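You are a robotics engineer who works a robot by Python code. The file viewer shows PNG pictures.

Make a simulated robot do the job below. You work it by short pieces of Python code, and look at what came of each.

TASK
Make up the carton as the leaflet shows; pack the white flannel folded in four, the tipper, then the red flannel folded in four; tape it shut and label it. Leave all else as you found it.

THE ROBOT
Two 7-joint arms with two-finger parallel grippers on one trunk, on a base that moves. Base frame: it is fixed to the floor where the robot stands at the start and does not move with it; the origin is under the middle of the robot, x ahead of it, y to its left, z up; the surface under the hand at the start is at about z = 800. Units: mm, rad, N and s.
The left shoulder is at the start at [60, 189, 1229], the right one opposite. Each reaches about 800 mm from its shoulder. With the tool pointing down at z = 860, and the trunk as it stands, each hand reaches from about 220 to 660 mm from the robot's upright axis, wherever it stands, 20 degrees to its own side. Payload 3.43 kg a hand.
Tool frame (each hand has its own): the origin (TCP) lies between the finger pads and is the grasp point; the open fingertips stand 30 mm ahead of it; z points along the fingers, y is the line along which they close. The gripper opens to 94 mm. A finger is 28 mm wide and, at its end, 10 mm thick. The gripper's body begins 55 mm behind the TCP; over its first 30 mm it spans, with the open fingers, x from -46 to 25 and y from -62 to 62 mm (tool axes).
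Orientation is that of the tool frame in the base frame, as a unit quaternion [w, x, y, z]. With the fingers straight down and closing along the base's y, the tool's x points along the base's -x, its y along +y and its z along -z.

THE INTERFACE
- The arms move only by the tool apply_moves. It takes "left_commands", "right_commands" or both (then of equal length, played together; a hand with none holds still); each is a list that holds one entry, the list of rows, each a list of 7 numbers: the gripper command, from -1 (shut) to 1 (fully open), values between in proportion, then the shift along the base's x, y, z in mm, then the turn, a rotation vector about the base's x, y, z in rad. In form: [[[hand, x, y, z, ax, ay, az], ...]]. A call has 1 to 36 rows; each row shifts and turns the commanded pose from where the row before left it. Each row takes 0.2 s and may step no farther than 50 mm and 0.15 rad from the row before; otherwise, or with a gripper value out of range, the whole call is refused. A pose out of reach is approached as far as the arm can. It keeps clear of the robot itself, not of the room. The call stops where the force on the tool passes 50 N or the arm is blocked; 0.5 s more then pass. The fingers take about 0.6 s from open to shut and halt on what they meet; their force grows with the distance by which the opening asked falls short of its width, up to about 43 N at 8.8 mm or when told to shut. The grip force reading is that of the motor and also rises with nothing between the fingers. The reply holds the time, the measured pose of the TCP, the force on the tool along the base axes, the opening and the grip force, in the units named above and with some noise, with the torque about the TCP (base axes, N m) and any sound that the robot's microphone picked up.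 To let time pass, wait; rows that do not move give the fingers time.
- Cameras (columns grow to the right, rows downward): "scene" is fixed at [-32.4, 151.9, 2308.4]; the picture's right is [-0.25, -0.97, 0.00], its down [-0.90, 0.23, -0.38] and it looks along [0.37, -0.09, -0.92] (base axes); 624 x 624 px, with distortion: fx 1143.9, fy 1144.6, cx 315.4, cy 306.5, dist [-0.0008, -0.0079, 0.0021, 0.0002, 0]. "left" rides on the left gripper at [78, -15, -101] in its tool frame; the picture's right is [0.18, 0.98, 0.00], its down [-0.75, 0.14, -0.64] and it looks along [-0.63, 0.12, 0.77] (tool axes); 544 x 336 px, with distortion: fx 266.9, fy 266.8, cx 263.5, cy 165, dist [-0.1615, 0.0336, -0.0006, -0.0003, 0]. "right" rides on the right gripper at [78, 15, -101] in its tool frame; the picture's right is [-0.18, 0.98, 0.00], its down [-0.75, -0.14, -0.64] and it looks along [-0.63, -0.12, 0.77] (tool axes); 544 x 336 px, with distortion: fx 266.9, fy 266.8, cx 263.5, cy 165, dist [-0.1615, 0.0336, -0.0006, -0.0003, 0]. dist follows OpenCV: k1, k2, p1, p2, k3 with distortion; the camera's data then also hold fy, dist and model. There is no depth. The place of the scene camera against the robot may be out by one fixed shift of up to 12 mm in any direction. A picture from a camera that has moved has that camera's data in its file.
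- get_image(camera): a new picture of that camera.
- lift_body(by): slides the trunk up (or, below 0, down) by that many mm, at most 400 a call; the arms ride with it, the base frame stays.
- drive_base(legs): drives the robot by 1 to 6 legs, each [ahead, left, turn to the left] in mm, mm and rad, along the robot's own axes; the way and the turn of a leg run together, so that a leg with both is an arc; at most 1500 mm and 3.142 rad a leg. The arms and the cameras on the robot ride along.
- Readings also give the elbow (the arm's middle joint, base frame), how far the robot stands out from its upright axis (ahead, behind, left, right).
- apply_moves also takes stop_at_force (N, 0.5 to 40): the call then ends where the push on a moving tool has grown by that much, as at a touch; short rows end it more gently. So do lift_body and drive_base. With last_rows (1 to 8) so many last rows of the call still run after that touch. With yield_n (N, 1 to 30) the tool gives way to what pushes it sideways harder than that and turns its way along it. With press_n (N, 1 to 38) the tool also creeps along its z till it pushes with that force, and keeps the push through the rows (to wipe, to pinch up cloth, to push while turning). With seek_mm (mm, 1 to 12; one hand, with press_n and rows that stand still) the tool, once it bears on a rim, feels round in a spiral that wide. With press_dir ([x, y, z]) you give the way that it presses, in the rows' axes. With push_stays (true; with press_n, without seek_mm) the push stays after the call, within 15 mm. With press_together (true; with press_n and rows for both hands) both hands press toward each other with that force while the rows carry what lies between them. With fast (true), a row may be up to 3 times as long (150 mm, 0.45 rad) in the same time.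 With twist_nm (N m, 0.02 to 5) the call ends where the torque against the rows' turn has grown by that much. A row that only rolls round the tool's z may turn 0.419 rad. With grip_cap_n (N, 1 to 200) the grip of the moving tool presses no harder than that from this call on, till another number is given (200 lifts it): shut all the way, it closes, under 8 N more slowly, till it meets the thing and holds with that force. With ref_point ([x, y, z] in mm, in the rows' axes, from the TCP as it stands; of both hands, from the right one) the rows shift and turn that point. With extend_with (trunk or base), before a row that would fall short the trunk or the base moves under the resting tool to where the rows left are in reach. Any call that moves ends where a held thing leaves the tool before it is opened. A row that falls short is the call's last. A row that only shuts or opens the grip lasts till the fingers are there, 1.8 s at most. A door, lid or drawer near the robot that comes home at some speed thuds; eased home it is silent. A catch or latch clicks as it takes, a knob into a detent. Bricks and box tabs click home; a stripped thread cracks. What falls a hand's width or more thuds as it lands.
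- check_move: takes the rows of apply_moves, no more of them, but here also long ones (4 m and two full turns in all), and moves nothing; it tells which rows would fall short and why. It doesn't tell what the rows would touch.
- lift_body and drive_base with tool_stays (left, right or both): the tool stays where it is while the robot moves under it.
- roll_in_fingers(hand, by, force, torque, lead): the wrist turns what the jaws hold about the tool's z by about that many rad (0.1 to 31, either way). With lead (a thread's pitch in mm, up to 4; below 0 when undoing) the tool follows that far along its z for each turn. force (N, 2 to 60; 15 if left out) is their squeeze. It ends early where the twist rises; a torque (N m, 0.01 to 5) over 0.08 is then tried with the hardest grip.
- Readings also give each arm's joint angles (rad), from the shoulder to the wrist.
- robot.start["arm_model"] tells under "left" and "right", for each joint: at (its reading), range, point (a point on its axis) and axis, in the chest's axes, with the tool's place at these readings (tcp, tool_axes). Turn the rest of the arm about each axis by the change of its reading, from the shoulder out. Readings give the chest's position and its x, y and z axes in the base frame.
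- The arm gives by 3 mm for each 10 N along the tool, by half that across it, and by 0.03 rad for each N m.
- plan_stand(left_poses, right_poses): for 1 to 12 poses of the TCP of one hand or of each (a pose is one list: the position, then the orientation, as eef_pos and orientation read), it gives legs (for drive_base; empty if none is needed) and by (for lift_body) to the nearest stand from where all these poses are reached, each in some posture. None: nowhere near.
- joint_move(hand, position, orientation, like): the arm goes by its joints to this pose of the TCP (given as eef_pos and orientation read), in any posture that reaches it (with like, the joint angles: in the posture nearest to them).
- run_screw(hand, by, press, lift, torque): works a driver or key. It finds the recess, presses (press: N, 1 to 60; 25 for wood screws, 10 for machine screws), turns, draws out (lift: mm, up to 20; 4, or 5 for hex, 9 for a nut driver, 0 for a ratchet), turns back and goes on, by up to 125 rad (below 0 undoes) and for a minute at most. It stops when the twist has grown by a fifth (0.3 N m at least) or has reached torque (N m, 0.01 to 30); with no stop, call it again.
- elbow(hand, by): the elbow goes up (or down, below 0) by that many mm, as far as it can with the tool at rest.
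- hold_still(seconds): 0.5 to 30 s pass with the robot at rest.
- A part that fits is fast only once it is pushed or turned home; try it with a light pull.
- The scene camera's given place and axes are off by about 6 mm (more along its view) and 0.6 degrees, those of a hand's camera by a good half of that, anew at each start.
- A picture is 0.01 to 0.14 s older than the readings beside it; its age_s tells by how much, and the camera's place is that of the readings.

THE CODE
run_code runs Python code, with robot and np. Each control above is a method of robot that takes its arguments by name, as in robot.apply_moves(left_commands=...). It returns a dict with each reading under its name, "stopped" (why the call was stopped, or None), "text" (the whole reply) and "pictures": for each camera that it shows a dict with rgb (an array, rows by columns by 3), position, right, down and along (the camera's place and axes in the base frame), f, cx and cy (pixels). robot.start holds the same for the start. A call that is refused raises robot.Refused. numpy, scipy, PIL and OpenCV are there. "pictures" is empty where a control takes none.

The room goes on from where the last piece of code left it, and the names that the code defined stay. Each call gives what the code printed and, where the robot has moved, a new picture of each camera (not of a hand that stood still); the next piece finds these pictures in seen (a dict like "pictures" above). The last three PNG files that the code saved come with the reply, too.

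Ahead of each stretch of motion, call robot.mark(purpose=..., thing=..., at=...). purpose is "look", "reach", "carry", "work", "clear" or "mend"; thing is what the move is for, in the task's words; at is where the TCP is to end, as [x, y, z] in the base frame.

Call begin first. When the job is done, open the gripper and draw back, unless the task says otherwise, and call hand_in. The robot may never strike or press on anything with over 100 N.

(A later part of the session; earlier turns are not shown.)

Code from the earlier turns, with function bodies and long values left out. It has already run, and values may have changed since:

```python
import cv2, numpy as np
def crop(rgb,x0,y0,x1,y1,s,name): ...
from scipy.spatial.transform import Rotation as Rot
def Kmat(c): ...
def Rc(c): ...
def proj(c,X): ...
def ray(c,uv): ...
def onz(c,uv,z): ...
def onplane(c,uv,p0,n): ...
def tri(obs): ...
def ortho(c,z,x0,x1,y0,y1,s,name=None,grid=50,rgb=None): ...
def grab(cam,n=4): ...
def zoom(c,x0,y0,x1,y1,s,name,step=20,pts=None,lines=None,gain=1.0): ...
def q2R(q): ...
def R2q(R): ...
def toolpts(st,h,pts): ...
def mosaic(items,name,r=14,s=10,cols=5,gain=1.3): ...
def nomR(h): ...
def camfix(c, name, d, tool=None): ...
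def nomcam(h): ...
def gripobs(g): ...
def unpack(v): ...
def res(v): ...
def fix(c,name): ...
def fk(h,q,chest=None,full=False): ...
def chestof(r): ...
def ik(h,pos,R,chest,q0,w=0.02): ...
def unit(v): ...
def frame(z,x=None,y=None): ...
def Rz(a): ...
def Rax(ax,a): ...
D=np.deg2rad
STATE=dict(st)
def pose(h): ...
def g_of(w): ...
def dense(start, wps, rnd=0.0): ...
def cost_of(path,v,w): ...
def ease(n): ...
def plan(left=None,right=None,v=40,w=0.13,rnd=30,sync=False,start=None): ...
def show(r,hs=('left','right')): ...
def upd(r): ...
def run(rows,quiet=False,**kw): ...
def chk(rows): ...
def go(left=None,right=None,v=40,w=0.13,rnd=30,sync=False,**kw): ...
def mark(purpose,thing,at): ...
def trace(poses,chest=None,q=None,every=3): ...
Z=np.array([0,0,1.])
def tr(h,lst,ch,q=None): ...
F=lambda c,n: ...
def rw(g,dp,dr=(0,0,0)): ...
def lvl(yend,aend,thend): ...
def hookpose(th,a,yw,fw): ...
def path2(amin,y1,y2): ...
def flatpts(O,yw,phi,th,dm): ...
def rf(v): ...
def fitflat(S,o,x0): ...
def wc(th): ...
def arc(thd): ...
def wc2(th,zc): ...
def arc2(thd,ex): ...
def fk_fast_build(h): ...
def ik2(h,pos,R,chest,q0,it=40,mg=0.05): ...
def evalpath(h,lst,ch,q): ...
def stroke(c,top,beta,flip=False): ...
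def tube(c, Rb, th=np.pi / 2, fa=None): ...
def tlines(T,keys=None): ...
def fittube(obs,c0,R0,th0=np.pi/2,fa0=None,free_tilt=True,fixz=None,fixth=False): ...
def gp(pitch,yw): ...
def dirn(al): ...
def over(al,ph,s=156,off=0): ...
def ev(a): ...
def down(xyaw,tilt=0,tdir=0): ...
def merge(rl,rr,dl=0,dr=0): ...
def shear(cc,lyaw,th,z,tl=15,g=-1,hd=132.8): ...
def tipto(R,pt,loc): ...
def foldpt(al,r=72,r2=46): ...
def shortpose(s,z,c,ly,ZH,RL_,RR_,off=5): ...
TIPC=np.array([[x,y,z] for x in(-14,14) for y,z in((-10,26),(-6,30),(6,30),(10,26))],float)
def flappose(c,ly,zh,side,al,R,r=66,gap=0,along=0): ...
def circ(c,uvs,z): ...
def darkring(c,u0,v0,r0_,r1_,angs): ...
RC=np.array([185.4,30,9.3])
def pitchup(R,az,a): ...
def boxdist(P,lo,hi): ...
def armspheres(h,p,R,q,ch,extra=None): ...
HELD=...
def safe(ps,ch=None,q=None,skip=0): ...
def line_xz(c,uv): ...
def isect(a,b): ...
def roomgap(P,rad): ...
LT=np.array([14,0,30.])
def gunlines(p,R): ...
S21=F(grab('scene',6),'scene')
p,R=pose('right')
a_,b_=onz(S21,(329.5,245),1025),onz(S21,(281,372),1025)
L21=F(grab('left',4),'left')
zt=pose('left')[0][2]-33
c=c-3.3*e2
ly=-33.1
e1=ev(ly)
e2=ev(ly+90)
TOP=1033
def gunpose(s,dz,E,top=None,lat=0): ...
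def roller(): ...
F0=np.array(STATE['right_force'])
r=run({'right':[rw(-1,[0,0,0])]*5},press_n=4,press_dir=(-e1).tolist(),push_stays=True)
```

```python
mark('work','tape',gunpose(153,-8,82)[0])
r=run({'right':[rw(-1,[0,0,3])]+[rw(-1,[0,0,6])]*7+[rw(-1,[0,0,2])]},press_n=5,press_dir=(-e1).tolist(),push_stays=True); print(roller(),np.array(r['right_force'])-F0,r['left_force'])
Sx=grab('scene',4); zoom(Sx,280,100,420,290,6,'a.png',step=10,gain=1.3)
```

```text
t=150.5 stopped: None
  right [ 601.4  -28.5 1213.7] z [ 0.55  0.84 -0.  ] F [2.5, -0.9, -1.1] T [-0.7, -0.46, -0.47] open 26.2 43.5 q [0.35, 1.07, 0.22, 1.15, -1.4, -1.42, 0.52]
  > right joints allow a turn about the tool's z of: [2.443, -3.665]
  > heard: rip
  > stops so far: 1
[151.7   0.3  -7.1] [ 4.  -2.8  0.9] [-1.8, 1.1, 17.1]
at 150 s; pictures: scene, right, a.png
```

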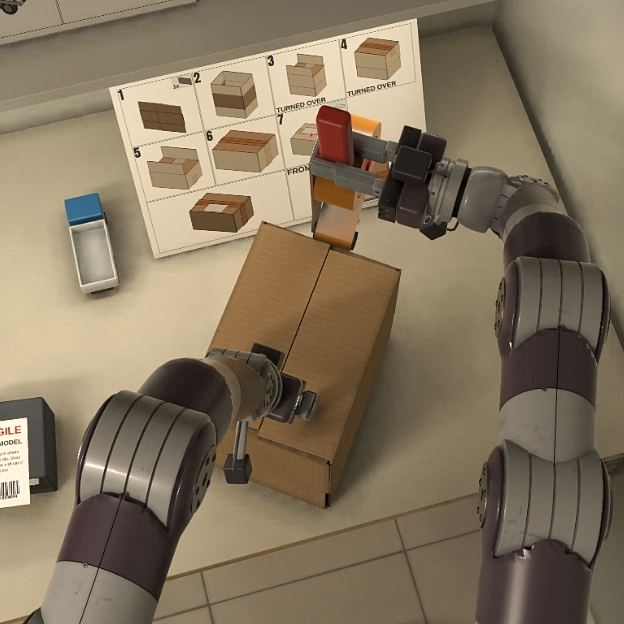

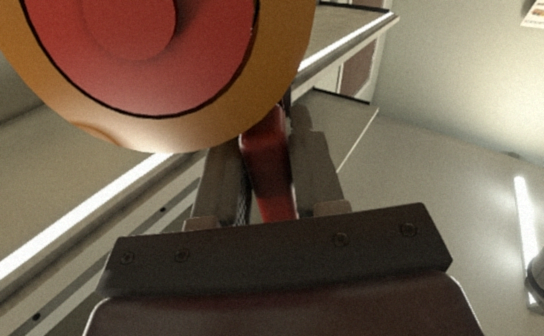

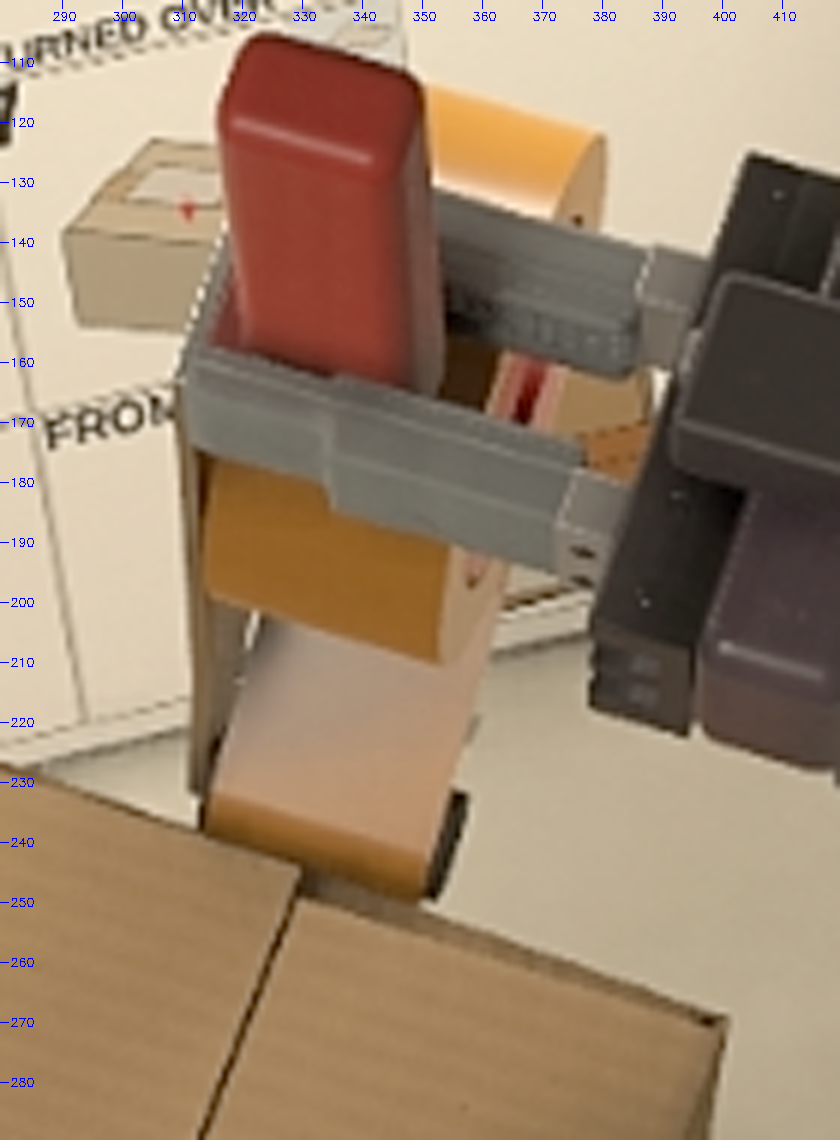

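```python
mark('work','tape',gunpose(120,12,82)[0])
r=run({'right':[rw(-1,5*Z+0.5*e1),rw(-1,5*Z-1*e1),rw(-1,4.5*Z-2.5*e1),rw(-1,3.5*Z-4*e1),rw(-1,1.5*Z-5*e1),rw(-1,-5*e1)]}); print(roller(),np.array(r['right_force'])-F0)
r=run({'right':[rw(-1,[0,0,0])]*3+[rw(-1,-4*e1)]*3},press_n=6,press_dir=[0,0,-1],push_stays=True); print(roller(),np.array(r['right_force'])-F0,r['left_force'])
Sx=grab('scene',4); zoom(Sx,260,130,400,320,6,'a.png',step=10,gain=1.3)
```

```text
t=152.3 stopped: None
  right [ 584.9  -17.6 1232.7] z [ 0.54  0.84 -0.  ] F [-1.5, 2.0, -2.0] T [-0.17, 0.33, -0.33] open 26.2 43.0 q [0.34, 0.96, 0.25, 1.26, -1.39, -1.43, 0.51]
  > right joints allow a turn about the tool's z of: [2.443, -3.665]
  > heard: rip
  > stops so far: 1
[125.7   0.7  11.9] [0.  0.1 0. ]
t=154.0 stopped: None
  right [ 574.5  -11.6 1227.9] z [ 0.54  0.84 -0.  ] F [-1.7, 2.2, -1.9] T [-0.18, 0.34, -0.37] open 26.2 42.7 q [0.33, 0.94, 0.28, 1.31, -1.38, -1.43, 0.47]
  > right joints allow a turn about the tool's z of: [2.443, -3.665]
  > stops so far: 1
[114.3   0.    7.1] [-0.2  0.3  0.1] [-1.5, 0.8, 16.7]
at 154 s; pictures: scene, right, a.png
```

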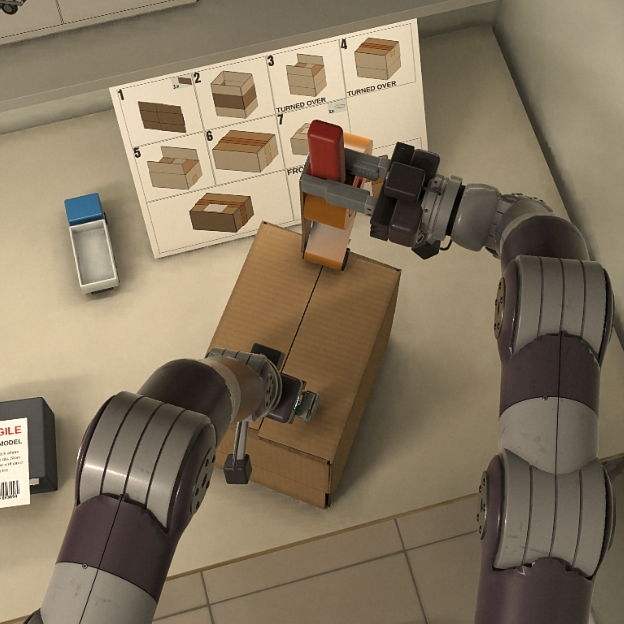

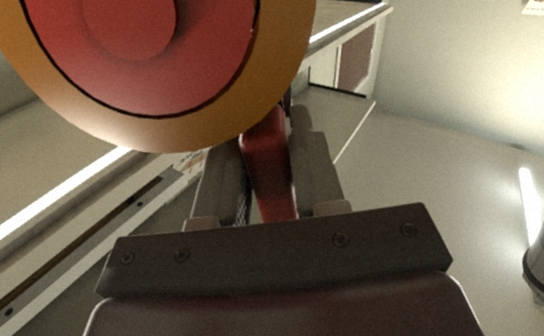

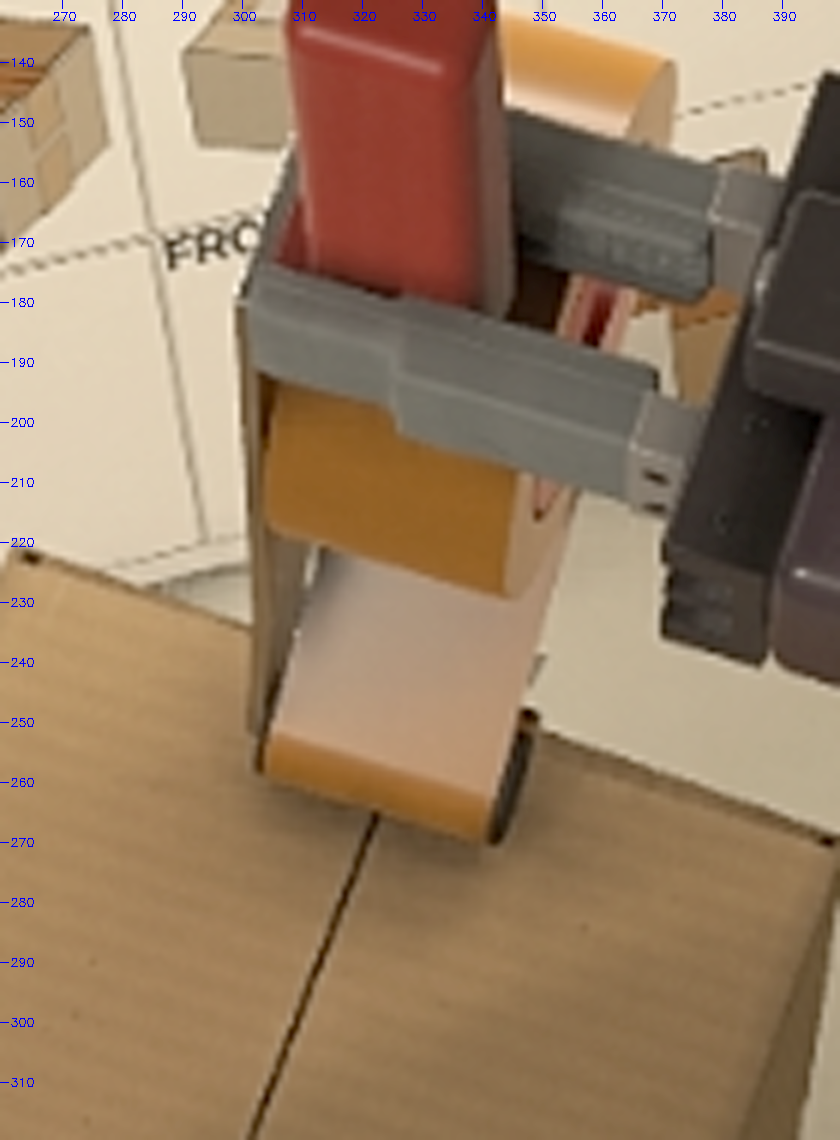

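```python
mark('work','tape',pose('right')[0]+[0,0,-5])
r=run({'right':[rw(-1,[0,0,-1.5])]*10},stop_at_force=4); print(roller(),np.array(r['right_force'])-F0,r['left_force'])
```

```text
t=155.2 stopped: stopped in row 4 (right hand): the force on the tool changed by as much as was asked; the commanded pose now lies on the row's line, as far along as the tool got
  right [ 575.1  -10.9 1227. ] z [ 0.54  0.84 -0.  ] F [-1.6, 1.8, 0.7] T [-0.19, 0.35, -0.34] open 26.2 43.1 q [0.33, 0.94, 0.28, 1.3, -1.38, -1.43, 0.47]
  > right joints allow a turn about the tool's z of: [2.443, -3.665]
  > stops so far: 1
  > stopped in row 4 (right hand): the force on the tool changed by as much as was asked; the commanded pose now lies on the row's line, as far along as the tool got
[114.3   0.7   6.2] [-0.1 -0.1  2.7] [-1.2, 2.2, 19.3]
at 155 s; pictures: scene
```

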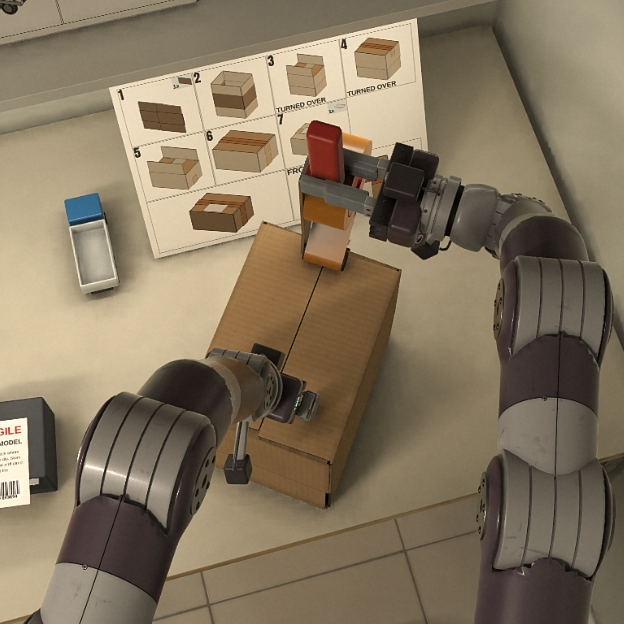

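```python
TOP=1027.3
mark('work','tape',gunpose(54,12,82)[0])
r=run({'right':[rw(-1,[0,0,-1])]+[rw(-1,-4*e1)]+[rw(-1,-7*e1)]*8},press_n=6,press_dir=[0,0,-1],push_stays=True); print(roller(),np.array(r['right_force'])-F0,r['left_force'])
Sx=grab('scene',4); zoom(Sx,260,150,400,340,6,'a.png',step=10,gain=1.3)
Lx=grab('left',3); zoom(Lx,100,100,400,240,4,'b.png',step=10,gain=1.3)
```

```text
t=157.6 stopped: None
  right [ 524.5   21.8 1226.2] z [ 0.54  0.84 -0.  ] F [-1.5, 1.9, 0.4] T [-0.24, 0.35, -0.34] open 26.2 42.8 q [0.3, 0.77, 0.4, 1.54, -1.32, -1.45, 0.29]
  > right joints allow a turn about the tool's z of: [2.618, -3.491]
  > heard: rip, rip
  > stops so far: 1
[54.3  0.3 11.1] [0.  0.  2.4] [-1.3, 0.6, 17.2]
at 158 s; pictures: scene, right, a.png, b.png
```

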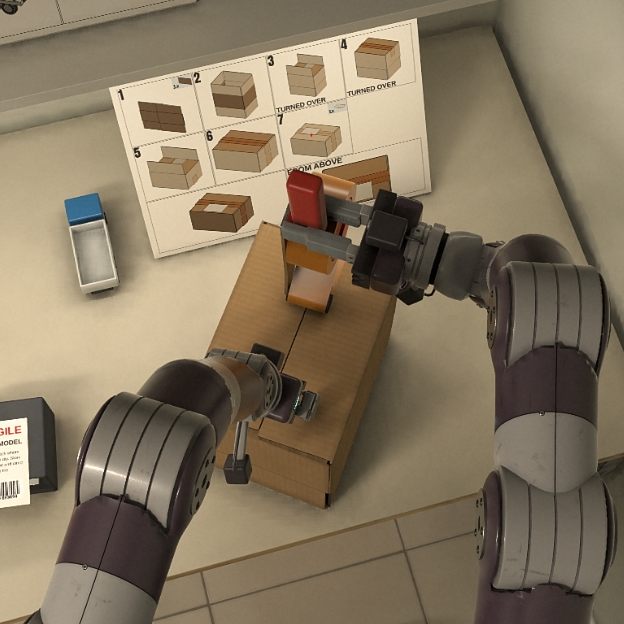

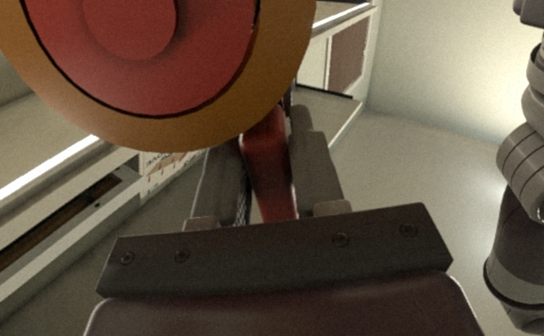

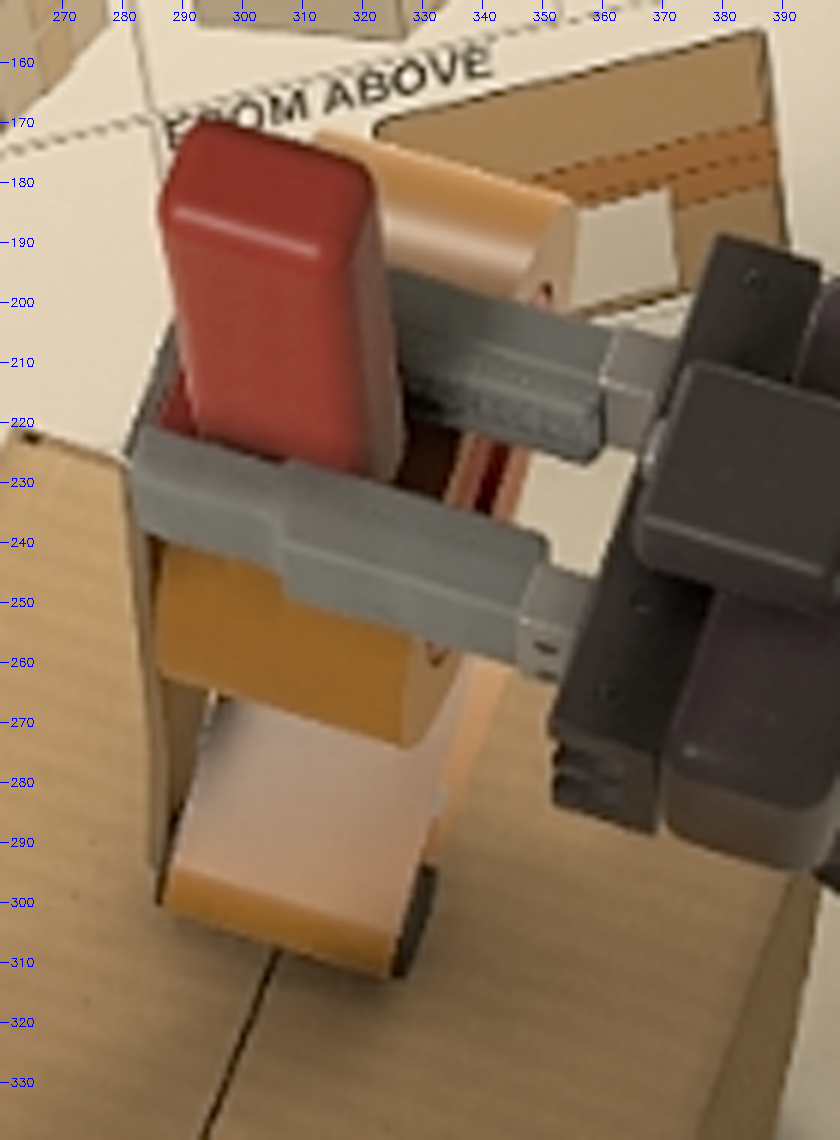

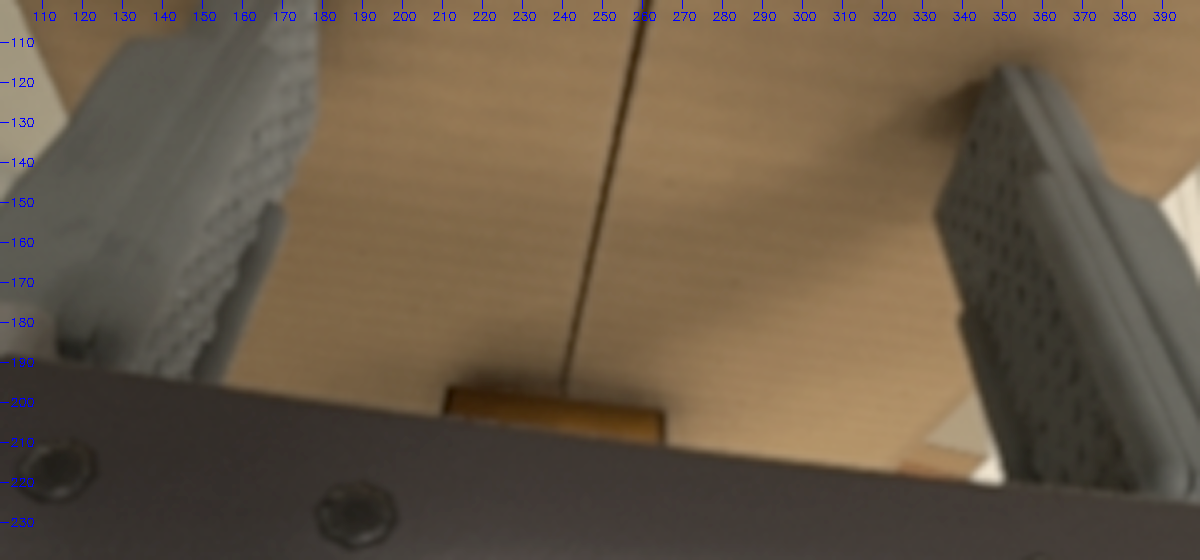

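```python
rows,ps=plan(right=[gunpose(-25,11,82)],v=8); safe(ps)
mark('work','tape',gunpose(-20,12,82)[0])
r=run({'right':[rw(-1,-3*e1)]+[rw(-1,-8*e1+0.1*e2)]*8+[rw(-1,-4*e1)]},press_n=9.5,press_dir=[0,0,-1],push_stays=True); print(roller(),np.array(r['right_force'])-F0,r['left_force'])
Sx=grab('scene',4); zoom(Sx,240,190,400,400,5,'a.png',step=10,gain=1.3)
```

```text
gaps {('right', 'shelf'): (92, 0), 'arms': (25, 10)}
t=160.0 stopped: None
  right [ 465.    61.3 1225.3] z [ 0.54  0.84 -0.01] F [-0.9, 1.7, 4.7] T [-0.29, 0.26, -0.34] open 26.2 42.6 q [0.24, 0.61, 0.52, 1.77, -1.25, -1.48, 0.1]
  > right joints allow a turn about the tool's z of: [2.967, -3.491]
  > heard: rip
  > stops so far: 1
[-16.5   0.5  10.2] [ 0.6 -0.2  6.7] [-0.8, 0.3, 18.6]
at 160 s; pictures: scene, right, a.png
```

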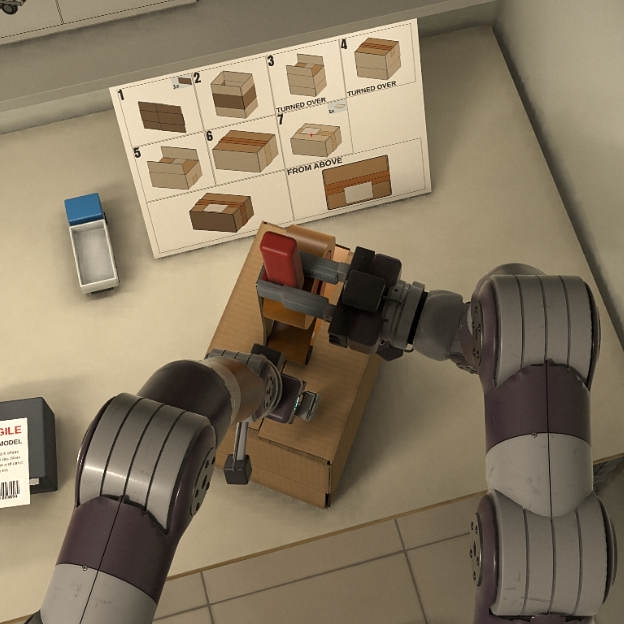

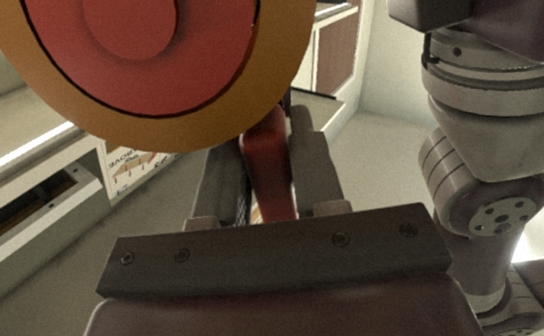

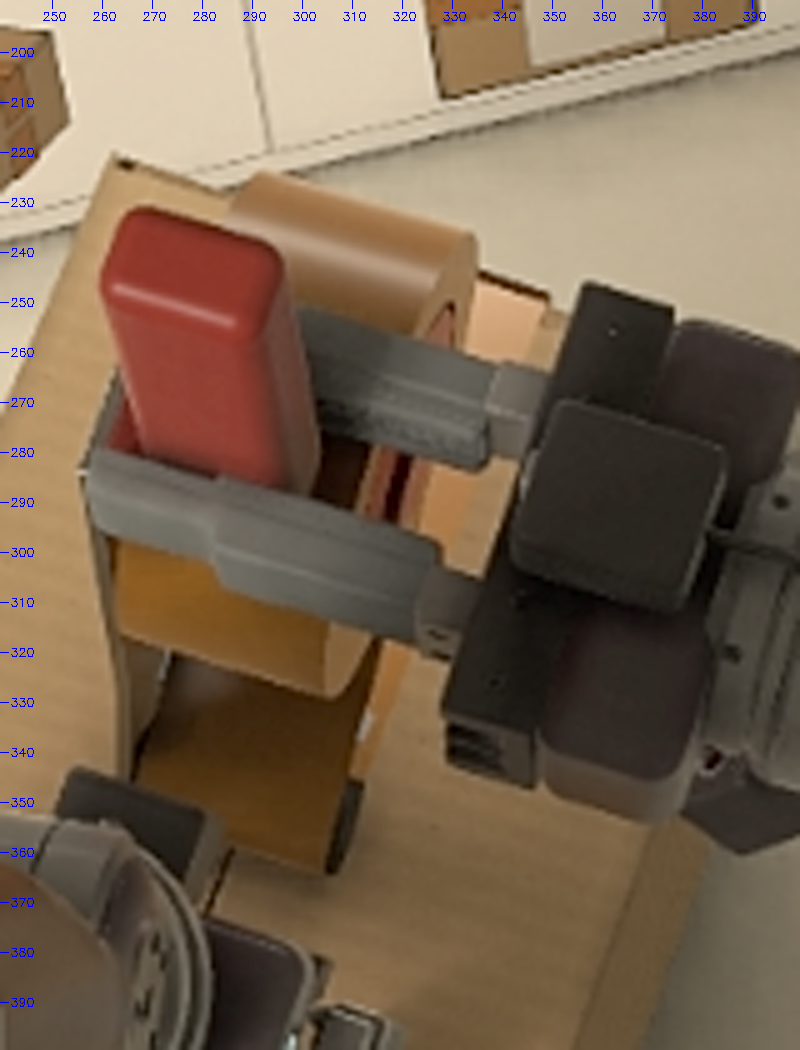

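```python
p,R=pose('left')
RLp=Rax(np.cross(-Z,ev(-100)),D(24))@down(ly+180)
pp=c-70*e1+70*e2+[0,0,1019+9]-30*RLp[:,2]
wl=[(p+[0,0,14],R,1),(p+55*e2+[0,0,22],None,-0.3),(pp+[0,0,8],RLp,-1)]
rows,ps=plan(left=wl,v=20,rnd=8); safe(ps); cc=chk(rows)
SK2=[(-60,11,70),(-100,11,55),(-135,11,40),(-148,5,38),(-150,-55,38),(-152,-55,70),(-175,40,70)]
r2,ps2=plan(right=[gunpose(*k) for k in SK2],v=20,rnd=0); ps2['left']=[(pp,RLp,-1)]*len(ps2['right']); safe(ps2); chk(r2)
```

```text
gaps {'arms': (18, 5)}
8 rows: every row is in reach
gaps {'arms': (-10, 3)}
28 rows: right hand would fall short: row 4, 5, 6, 7, 8, 9, 10, 11, 12, 13, 14, 15, 16, 17 (row 4: the arm would meet the other arm; short by 12.0 mm and 0.035 rad; the last pose is in reach with the trunk moved by 50.0 mm; with extend_with the robot looks for a place from which the rows are in reach)
at 160 s; pictures: scene
```

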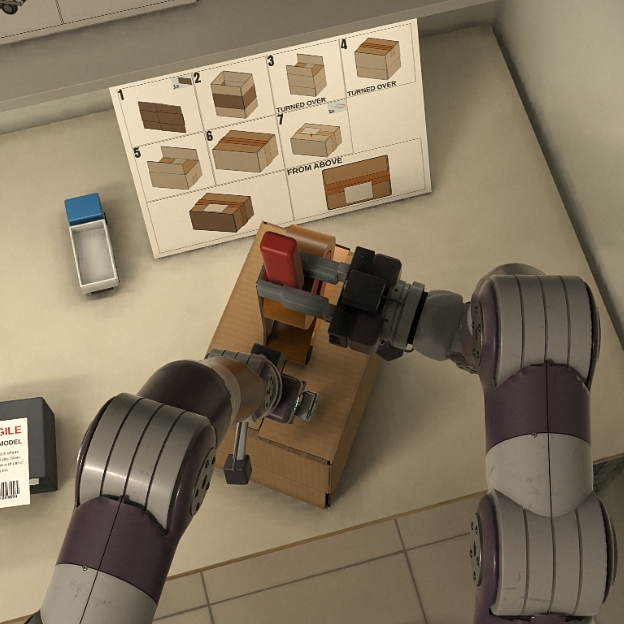

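```python
GUNS=np.array([[185.4,30,-4,14],[185.4,30,22,14],[-40,0,9,19],[-70,0,9,19],[-95,0,9,19],[0,0,9,19],[140,10,9,30]]+[[80+27*np.cos(a),-28+27*np.sin(a),9,31] for a in np.arange(6)*np.pi/3],float); HELD['right']=GUNS
for tl,td,s_ in((24,-100,-70),(24,-115,-70),(28,-110,-60),(26,-120,-60)):
    RLp=Rax(np.cross(-Z,ev(td)),D(tl))@down(ly+180); pp=c+s_*e1+70*e2+[0,0,1019+9]-30*RLp[:,2]
    ps2['left']=[(pp,RLp,-1)]*len(ps2['right']); safe(ps2); print(ik2('left',pp,RLp,chestof(STATE),STATE['left_joint angles'])[:3])
```

```text
gaps {'arms': (11, 23)}
(array([-0.208,  0.771,  0.58 ,  1.096,  0.617,  0.782, -0.831]), np.float64(0.001560153314696934), np.float64(1.0471119675872872e-05))
gaps {'arms': (14, 2)}
(array([-0.213,  0.932,  0.357,  1.113,  0.528,  0.91 , -0.727]), np.float64(0.08805949072096454), np.float64(0.0007595905389622624))
gaps {'arms': (20, 8)}
(array([-0.188,  1.018,  0.219,  1.184,  0.629,  0.91 , -0.829]), np.float64(0.04249968705149403), np.float64(0.0004542060316775547))
gaps {('left', 'ik'): (-10, 27), 'arms': (17, 1)}
(array([-0.214,  1.203, -0.156,  1.375,  0.55 ,  0.91 , -0.739]), np.float64(3.577643439110508), np.float64(0.0340927068273027))
at 160 s; pictures: none, as the robot has not moved
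```

```python
RLp=Rax(np.cross(-Z,ev(-108)),D(24))@down(ly+180); pp=c-65*e1+73*e2+[0,0,1019+9]-30*RLp[:,2]
p,R=pose('left')
mark('reach','carton',pp)
r=run({'left':[rw(1,[0,0,3]),rw(1,[0,0,5]),rw(1,[0,0,6]),rw(1,[0,0,4])]})
Lx=grab('left',3); zoom(Lx,60,0,480,240,3,'b.png',step=20,gain=1.3); print(robot.hold_still(seconds=0.5)['right_force'])
```

```text
t=161.1 stopped: None
  left [ 405.4  108.9 1062.6] z [ 0.25 -0.18 -0.95] F [0.8, 0.0, -0.2] T [-0.02, 0.1, -0.02] open 93.8 0.0 q [-0.55, 0.57, 0.54, 1.57, 0.1, 0.14, -0.14]
  > left joints allow a turn about the tool's z of: [2.793, -3.142]
  > stops so far: 1
[-1.4, 1.6, 5.9]
at 162 s; pictures: scene, left, b.png
```

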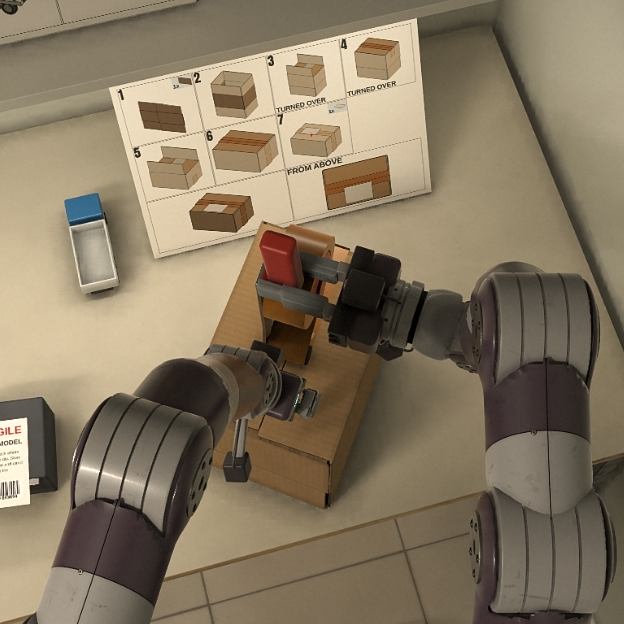

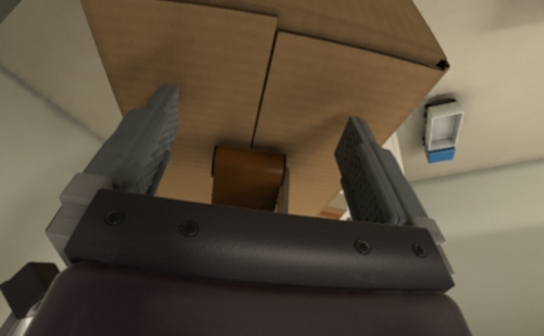

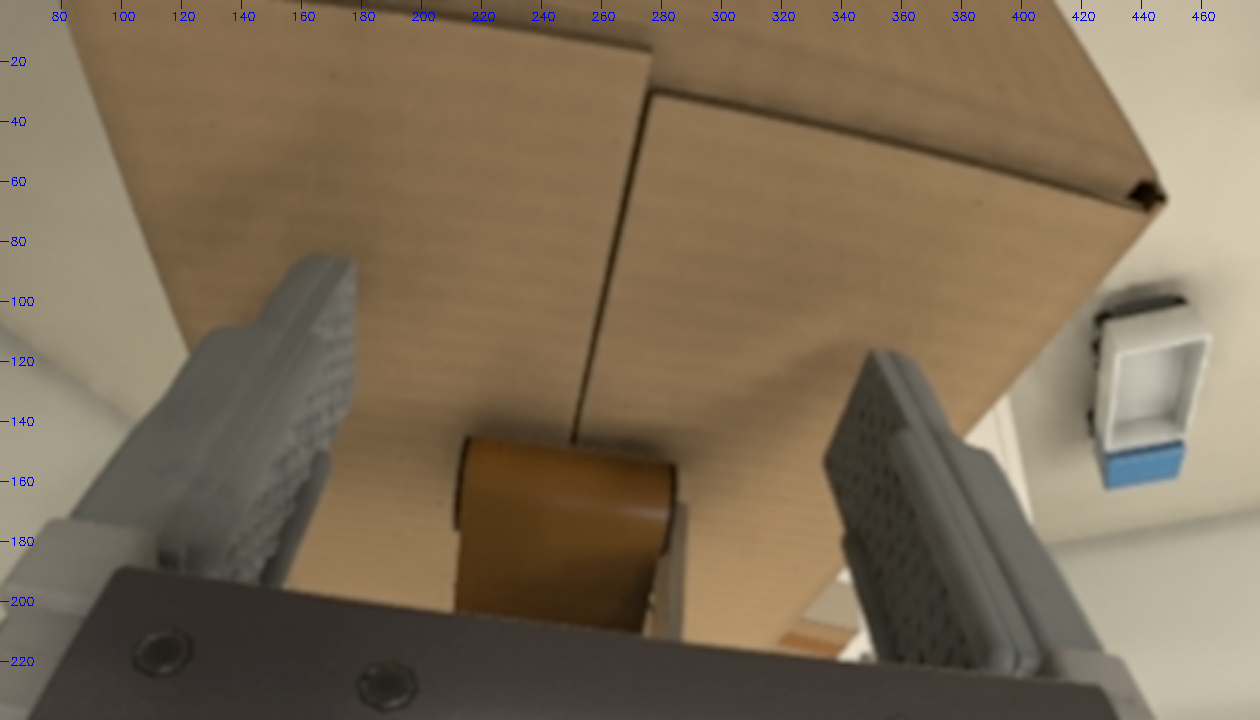

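```python
p,R=pose('left')
rows,ps=plan(left=[(p+45*e2+[0,0,8],None,-0.3),(pp+[0,0,5],RLp,-1)],v=22,rnd=10); safe(ps)
mark('reach','carton',pp); run(rows)
r=run({'left':[rw(-1,[0,0,-2])]*9},stop_at_force=4)
r=run({'left':[rw(-1,[0,0,0])]*5},press_n=13,press_dir=[0,0,-1],push_stays=True); print(roller(),np.array(r['right_force'])-F0)
r2,ps2=plan(right=[gunpose(*k) for k in SK2],v=20,rnd=0); safe(ps2); chk(r2)
```

```text
gaps {'arms': (20, 4)}
t=163.5 stopped: None
  left [ 469.9  170.3 1060.5] z [-0.12 -0.39 -0.91] F [0.3, 1.2, -0.3] T [-0.17, 0.06, -0.01] open 58.0 0.2 q [-0.21, 0.84, 0.46, 1.11, 0.56, 0.86, -0.76]
  > left joints allow a turn about the tool's z of: [2.269, -3.665]
  > stops so far: 1
t=166.1 stopped: stopped in row 9 (left hand): the force on the tool changed by as much as was asked; the commanded pose now lies on the row's line, as far along as the tool got
  left [ 470.   170.5 1045.4] z [-0.13 -0.38 -0.92] F [0.8, 4.8, 4.6] T [-0.17, 0.17, -0.04] open 14.2 12.2 q [-0.21, 0.88, 0.46, 1.08, 0.56, 0.85, -0.77]
  > left joints allow a turn about the tool's z of: [2.269, -3.84]
  > stops so far: 1
  > stopped in row 9 (left hand): the force on the tool changed by as much as was asked; the commanded pose now lies on the row's line, as far along as the tool got
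t=167.3 stopped: None
  left [ 470.4  170.5 1048.3] z [-0.13 -0.38 -0.92] F [1.1, 3.8, 13.3] T [-0.17, 0.24, -0.04] open 0.0 11.2 q [-0.21, 0.88, 0.45, 1.08, 0.56, 0.86, -0.77]
  > left joints allow a turn about the tool's z of: [2.269, -3.84]
  > stops so far: 1
[-16.9   1.4  10.2] [-0.4 -0.6  7.8]
gaps {'arms': (18, 2)}
28 rows: right hand would fall short: row 13, 14, 15, 16, 17 (row 13: the arm would meet the robot's body; short by 6.0 mm and 0.017 rad; another posture of the arm reaches the last pose; with extend_with the robot looks for a place from which the rows are in reach)
at 167 s; pictures: scene, left
```

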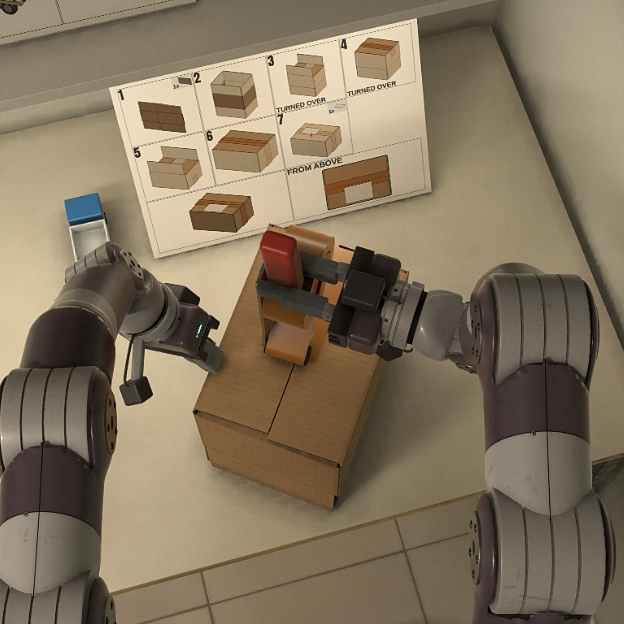

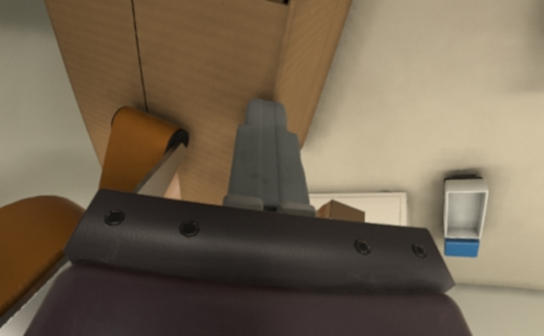

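```python
S22=F(grab('scene',6),'scene'); L22=F(grab('left',6),'left')
zoom(S22,170,210,420,520,4,'a.png',step=10,gain=1.3); zoom(L22,60,0,380,220,4,'b.png',step=20,gain=1.3)
def sl(P): return np.array([(P-c)@e1,(P-c)@e2]).round(1)
print('before',[sl(onz(S21,u,1025)) for u in((329.5,245),(281,372))])
print('now',[sl(onz(S22,u,1025)) for u in((293.5,365),(269,432))],[sl(onz(L22,u,1019)) for u in((132.5,2),(146,108))])
print('bottom corner',sl(onz(S22,(333,511),800)),'before',sl(onz(S21,(326,507.5),800)))
p,R=pose('left'); print('left tip',sl(p+30*R[:,2]),(p+TIPC@R.T)[:,2].min())
```

```text
before [array([128.3,  -3.6]), array([-49.2,  -3.7])]
now [array([-36. , -14.7]), array([-123.2,  -15.7])] [array([-108.6,  -13.4]), array([-36.7, -13.1])]
bottom corner [-136.2 -100.9] before [-134.8  -90.6]
left tip [-65.  75.] 1017.0518989823415
at 167 s; pictures: a.png, b.png
```

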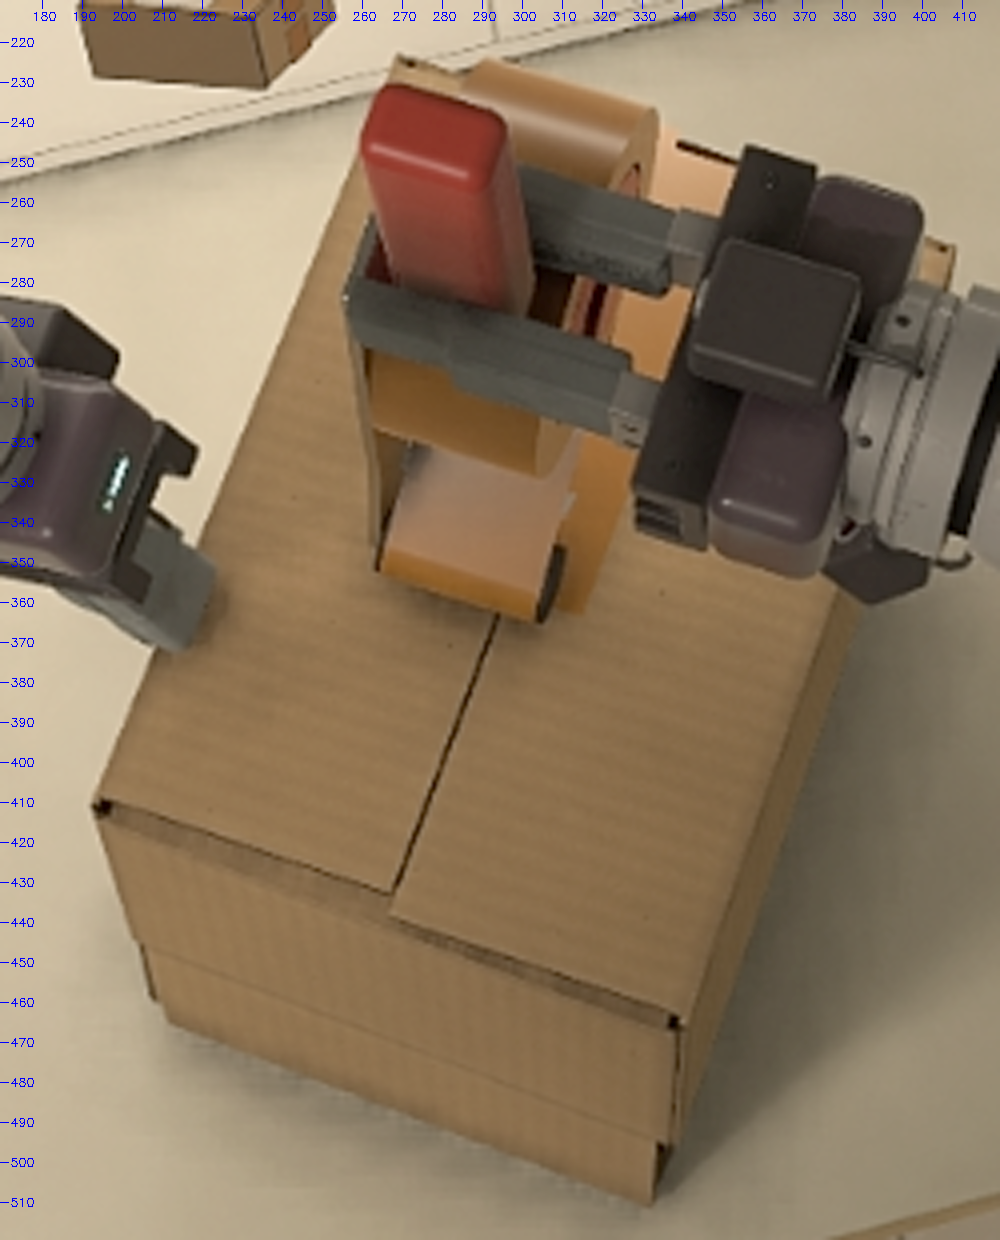

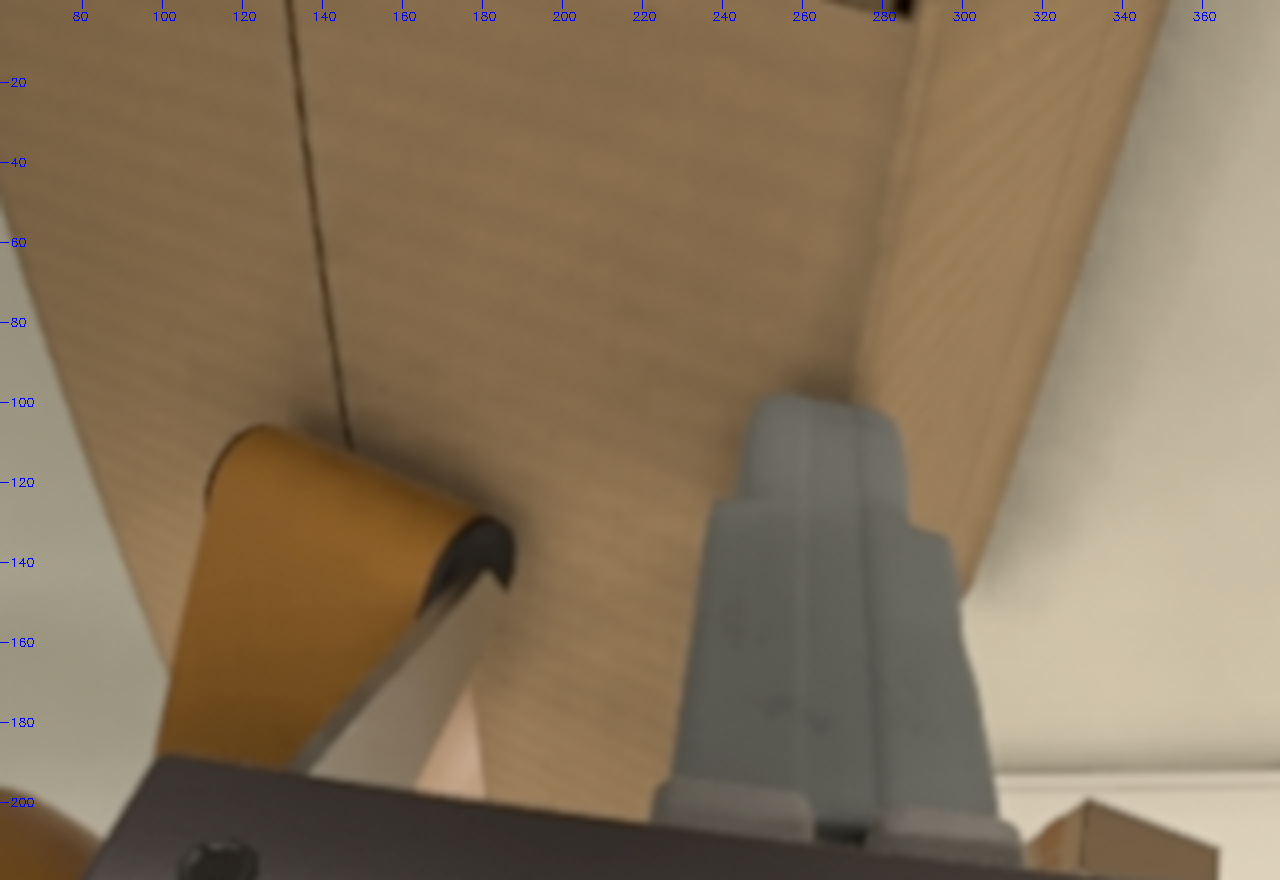

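```python
c=c-11.3*e2
def test(dx,dy,dz,E):
    K=[(-60,11,70),(-100,11,55),(-128,11,E+2),(-140,5,E),(-141,-57,E),(-143,-57,70)]
    wp=[gunpose(*k) for k in K]; wp=[(w[0]-np.array([dx,dy,dz])*min(1,(i+1)/4),w[1],-1) for i,w in enumerate(wp)]
    r2,_=plan(right=wp,v=25,rnd=0); t_=robot.check_move(right_commands=[r2['right']])['text']; print(dx,dy,dz,E,t_[:150])
for a in ((0,0,0,40),(0,0,0,44),(-20,0,0,38),(0,25,0,38),(0,0,50,38),(0,0,-50,38),(-35,0,0,38)): test(*a)
```

```text
0 0 0 40 right hand would fall short: row 10, 11, 13 (row 10: the arm would meet the robot's body; short by 3.0 mm and 0.017 rad; another posture of the arm re
0 0 0 44 right hand would fall short: row 10, 11, 12 (row 10: the arm would meet the robot's body; short by 3.0 mm and 0.0 rad; another posture of the arm reac
-20 0 0 38 right hand would fall short: row 11, 12, 13 (row 11: the arm would meet the robot's body; short by 7.0 mm and 0.017 rad; another posture of the arm re
0 25 0 38 right hand would fall short: row 10, 11, 12, 13 (row 10: the arm would meet the robot's body; short by 11.0 mm and 0.035 rad; another posture of the a
0 0 50 38 right hand would fall short: row 11, 12, 13, 14, 15 (row 11: the arm would meet the robot's body; short by 7.0 mm and 0.017 rad; another posture of th
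0 0 -50 38 right hand would fall short: row 11, 12, 13, 14 (row 11: the arm would meet the robot's body; short by 18.0 mm and 0.052 rad; another posture of the a
-35 0 0 38 every row is in reach
at 167 s; pictures: scene
```

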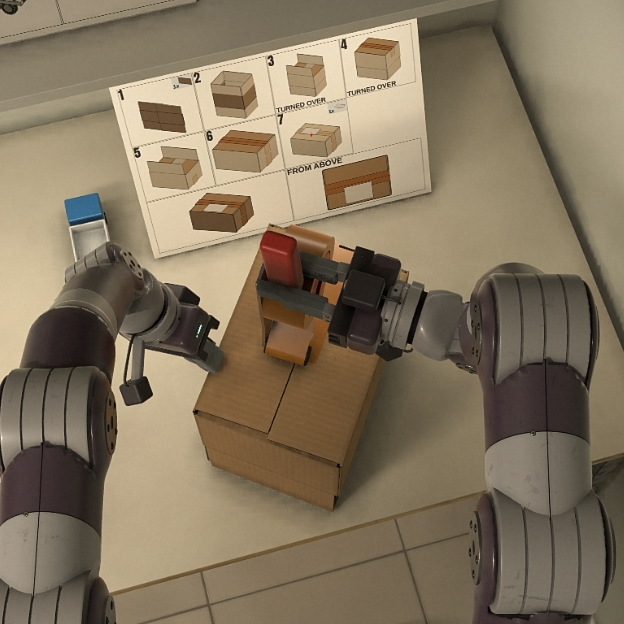

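```python
p,R=pose('left'); RLp=Rax(np.cross(-Z,ev(-106)),D(20))@down(ly+180); pp=c-65*e1+72*e2+[0,0,1019+8]-30*RLp[:,2]
dl=pp-p; dl[2]=0; rv=Rot.from_matrix(RLp@R.T).as_rotvec()
mark('mend','carton',pp)
r=run({'left':[rw(-1,[0,0,6]),rw(-1,[0,0,5]),rw(-1,dl/2,rv/2),rw(-1,dl/2,rv/2)],'right':[rw(-1,[0,0,4]),rw(-1,[0,0,3]),rw(-1,-5.8*e2),rw(-1,-5.8*e2)]}); print(roller())
r=upd(robot.drive_base(legs=[[-45,-5,0]],tool_stays='both')); show(r); print(roller(),r['robot x, y, heading'])
r=run({'left':[rw(-1,[0,0,-2])]*9},stop_at_force=4)
r=run({'left':[rw(-1,[0,0,0])]*5},press_n=13,press_dir=[0,0,-1],push_stays=True); F1=np.array(r['right_force']); print(F1)
S22=F(grab('scene',6),'scene'); zoom(S22,170,210,420,520,4,'a.png',step=10,gain=1.3)
```

```text
t=169.3 stopped: None
  left [ 460.4  155.4 1053.8] z [-0.1  -0.34 -0.94] F [0.5, 1.3, -0.4] T [-0.18, 0.07, -0.01] open 0.0 10.7 q [-0.26, 0.81, 0.48, 1.15, 0.52, 0.77, -0.7]
  right [ 458.5   51.4 1230.2] z [ 0.54  0.84 -0.  ] F [-1.3, 2.2, -1.9] T [-0.18, 0.36, -0.32] open 26.2 43.3 q [0.28, 0.58, 0.52, 1.8, -1.29, -1.5, 0.09]
  > left joints allow a turn about the tool's z of: [2.269, -3.665]
  > right joints allow a turn about the tool's z of: [2.967, -3.316]
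  > stops so far: 1
[-17.3   0.1  15.1]
t=171.1 stopped: None
  left [ 461.5  155.2 1052.6] z [-0.09 -0.34 -0.94] F [0.8, 1.0, -0.6] T [-0.15, 0.11, -0.03] open 0.0 11.2 q [-0.23, 0.99, 0.36, 0.96, 0.46, 0.91, -0.64]
  right [ 461.    50.8 1229. ] z [ 0.55  0.84 -0.  ] F [-1.4, 2.0, -2.2] T [-0.15, 0.32, -0.34] open 26.2 43.3 q [0.23, 0.67, 0.46, 1.66, -1.24, -1.45, 0.19]
  > stops so far: 1
[-14.9   1.5  13.9] [-86.9, 156.7, -0.004]
t=172.3 stopped: stopped in row 4 (left hand): the force on the tool changed by as much as was asked; the commanded pose now lies on the row's line, as far along as the tool got
  left [ 461.   155.4 1051.4] z [-0.1  -0.34 -0.94] F [1.8, 1.7, 0.9] T [-0.15, 0.11, -0.02] open 0.0 10.7 q [-0.23, 0.99, 0.36, 0.95, 0.46, 0.9, -0.64]
  > left joints allow a turn about the tool's z of: [2.269, -3.665]
  > stops so far: 1
  > stopped in row 4 (left hand): the force on the tool changed by as much as was asked; the commanded pose now lies on the row's line, as far along as the tool got
t=173.4 stopped: None
  left [ 461.1  155.6 1049.5] z [-0.1  -0.34 -0.94] F [0.7, 1.8, 12.8] T [-0.15, 0.26, -0.05] open 0.0 10.2 q [-0.23, 1.0, 0.35, 0.94, 0.46, 0.91, -0.64]
  > left joints allow a turn about the tool's z of: [2.269, -3.665]
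  > stops so far: 1
[-1.5  2.1 -2. ]
at 173 s; pictures: scene, right, left, a.png
```

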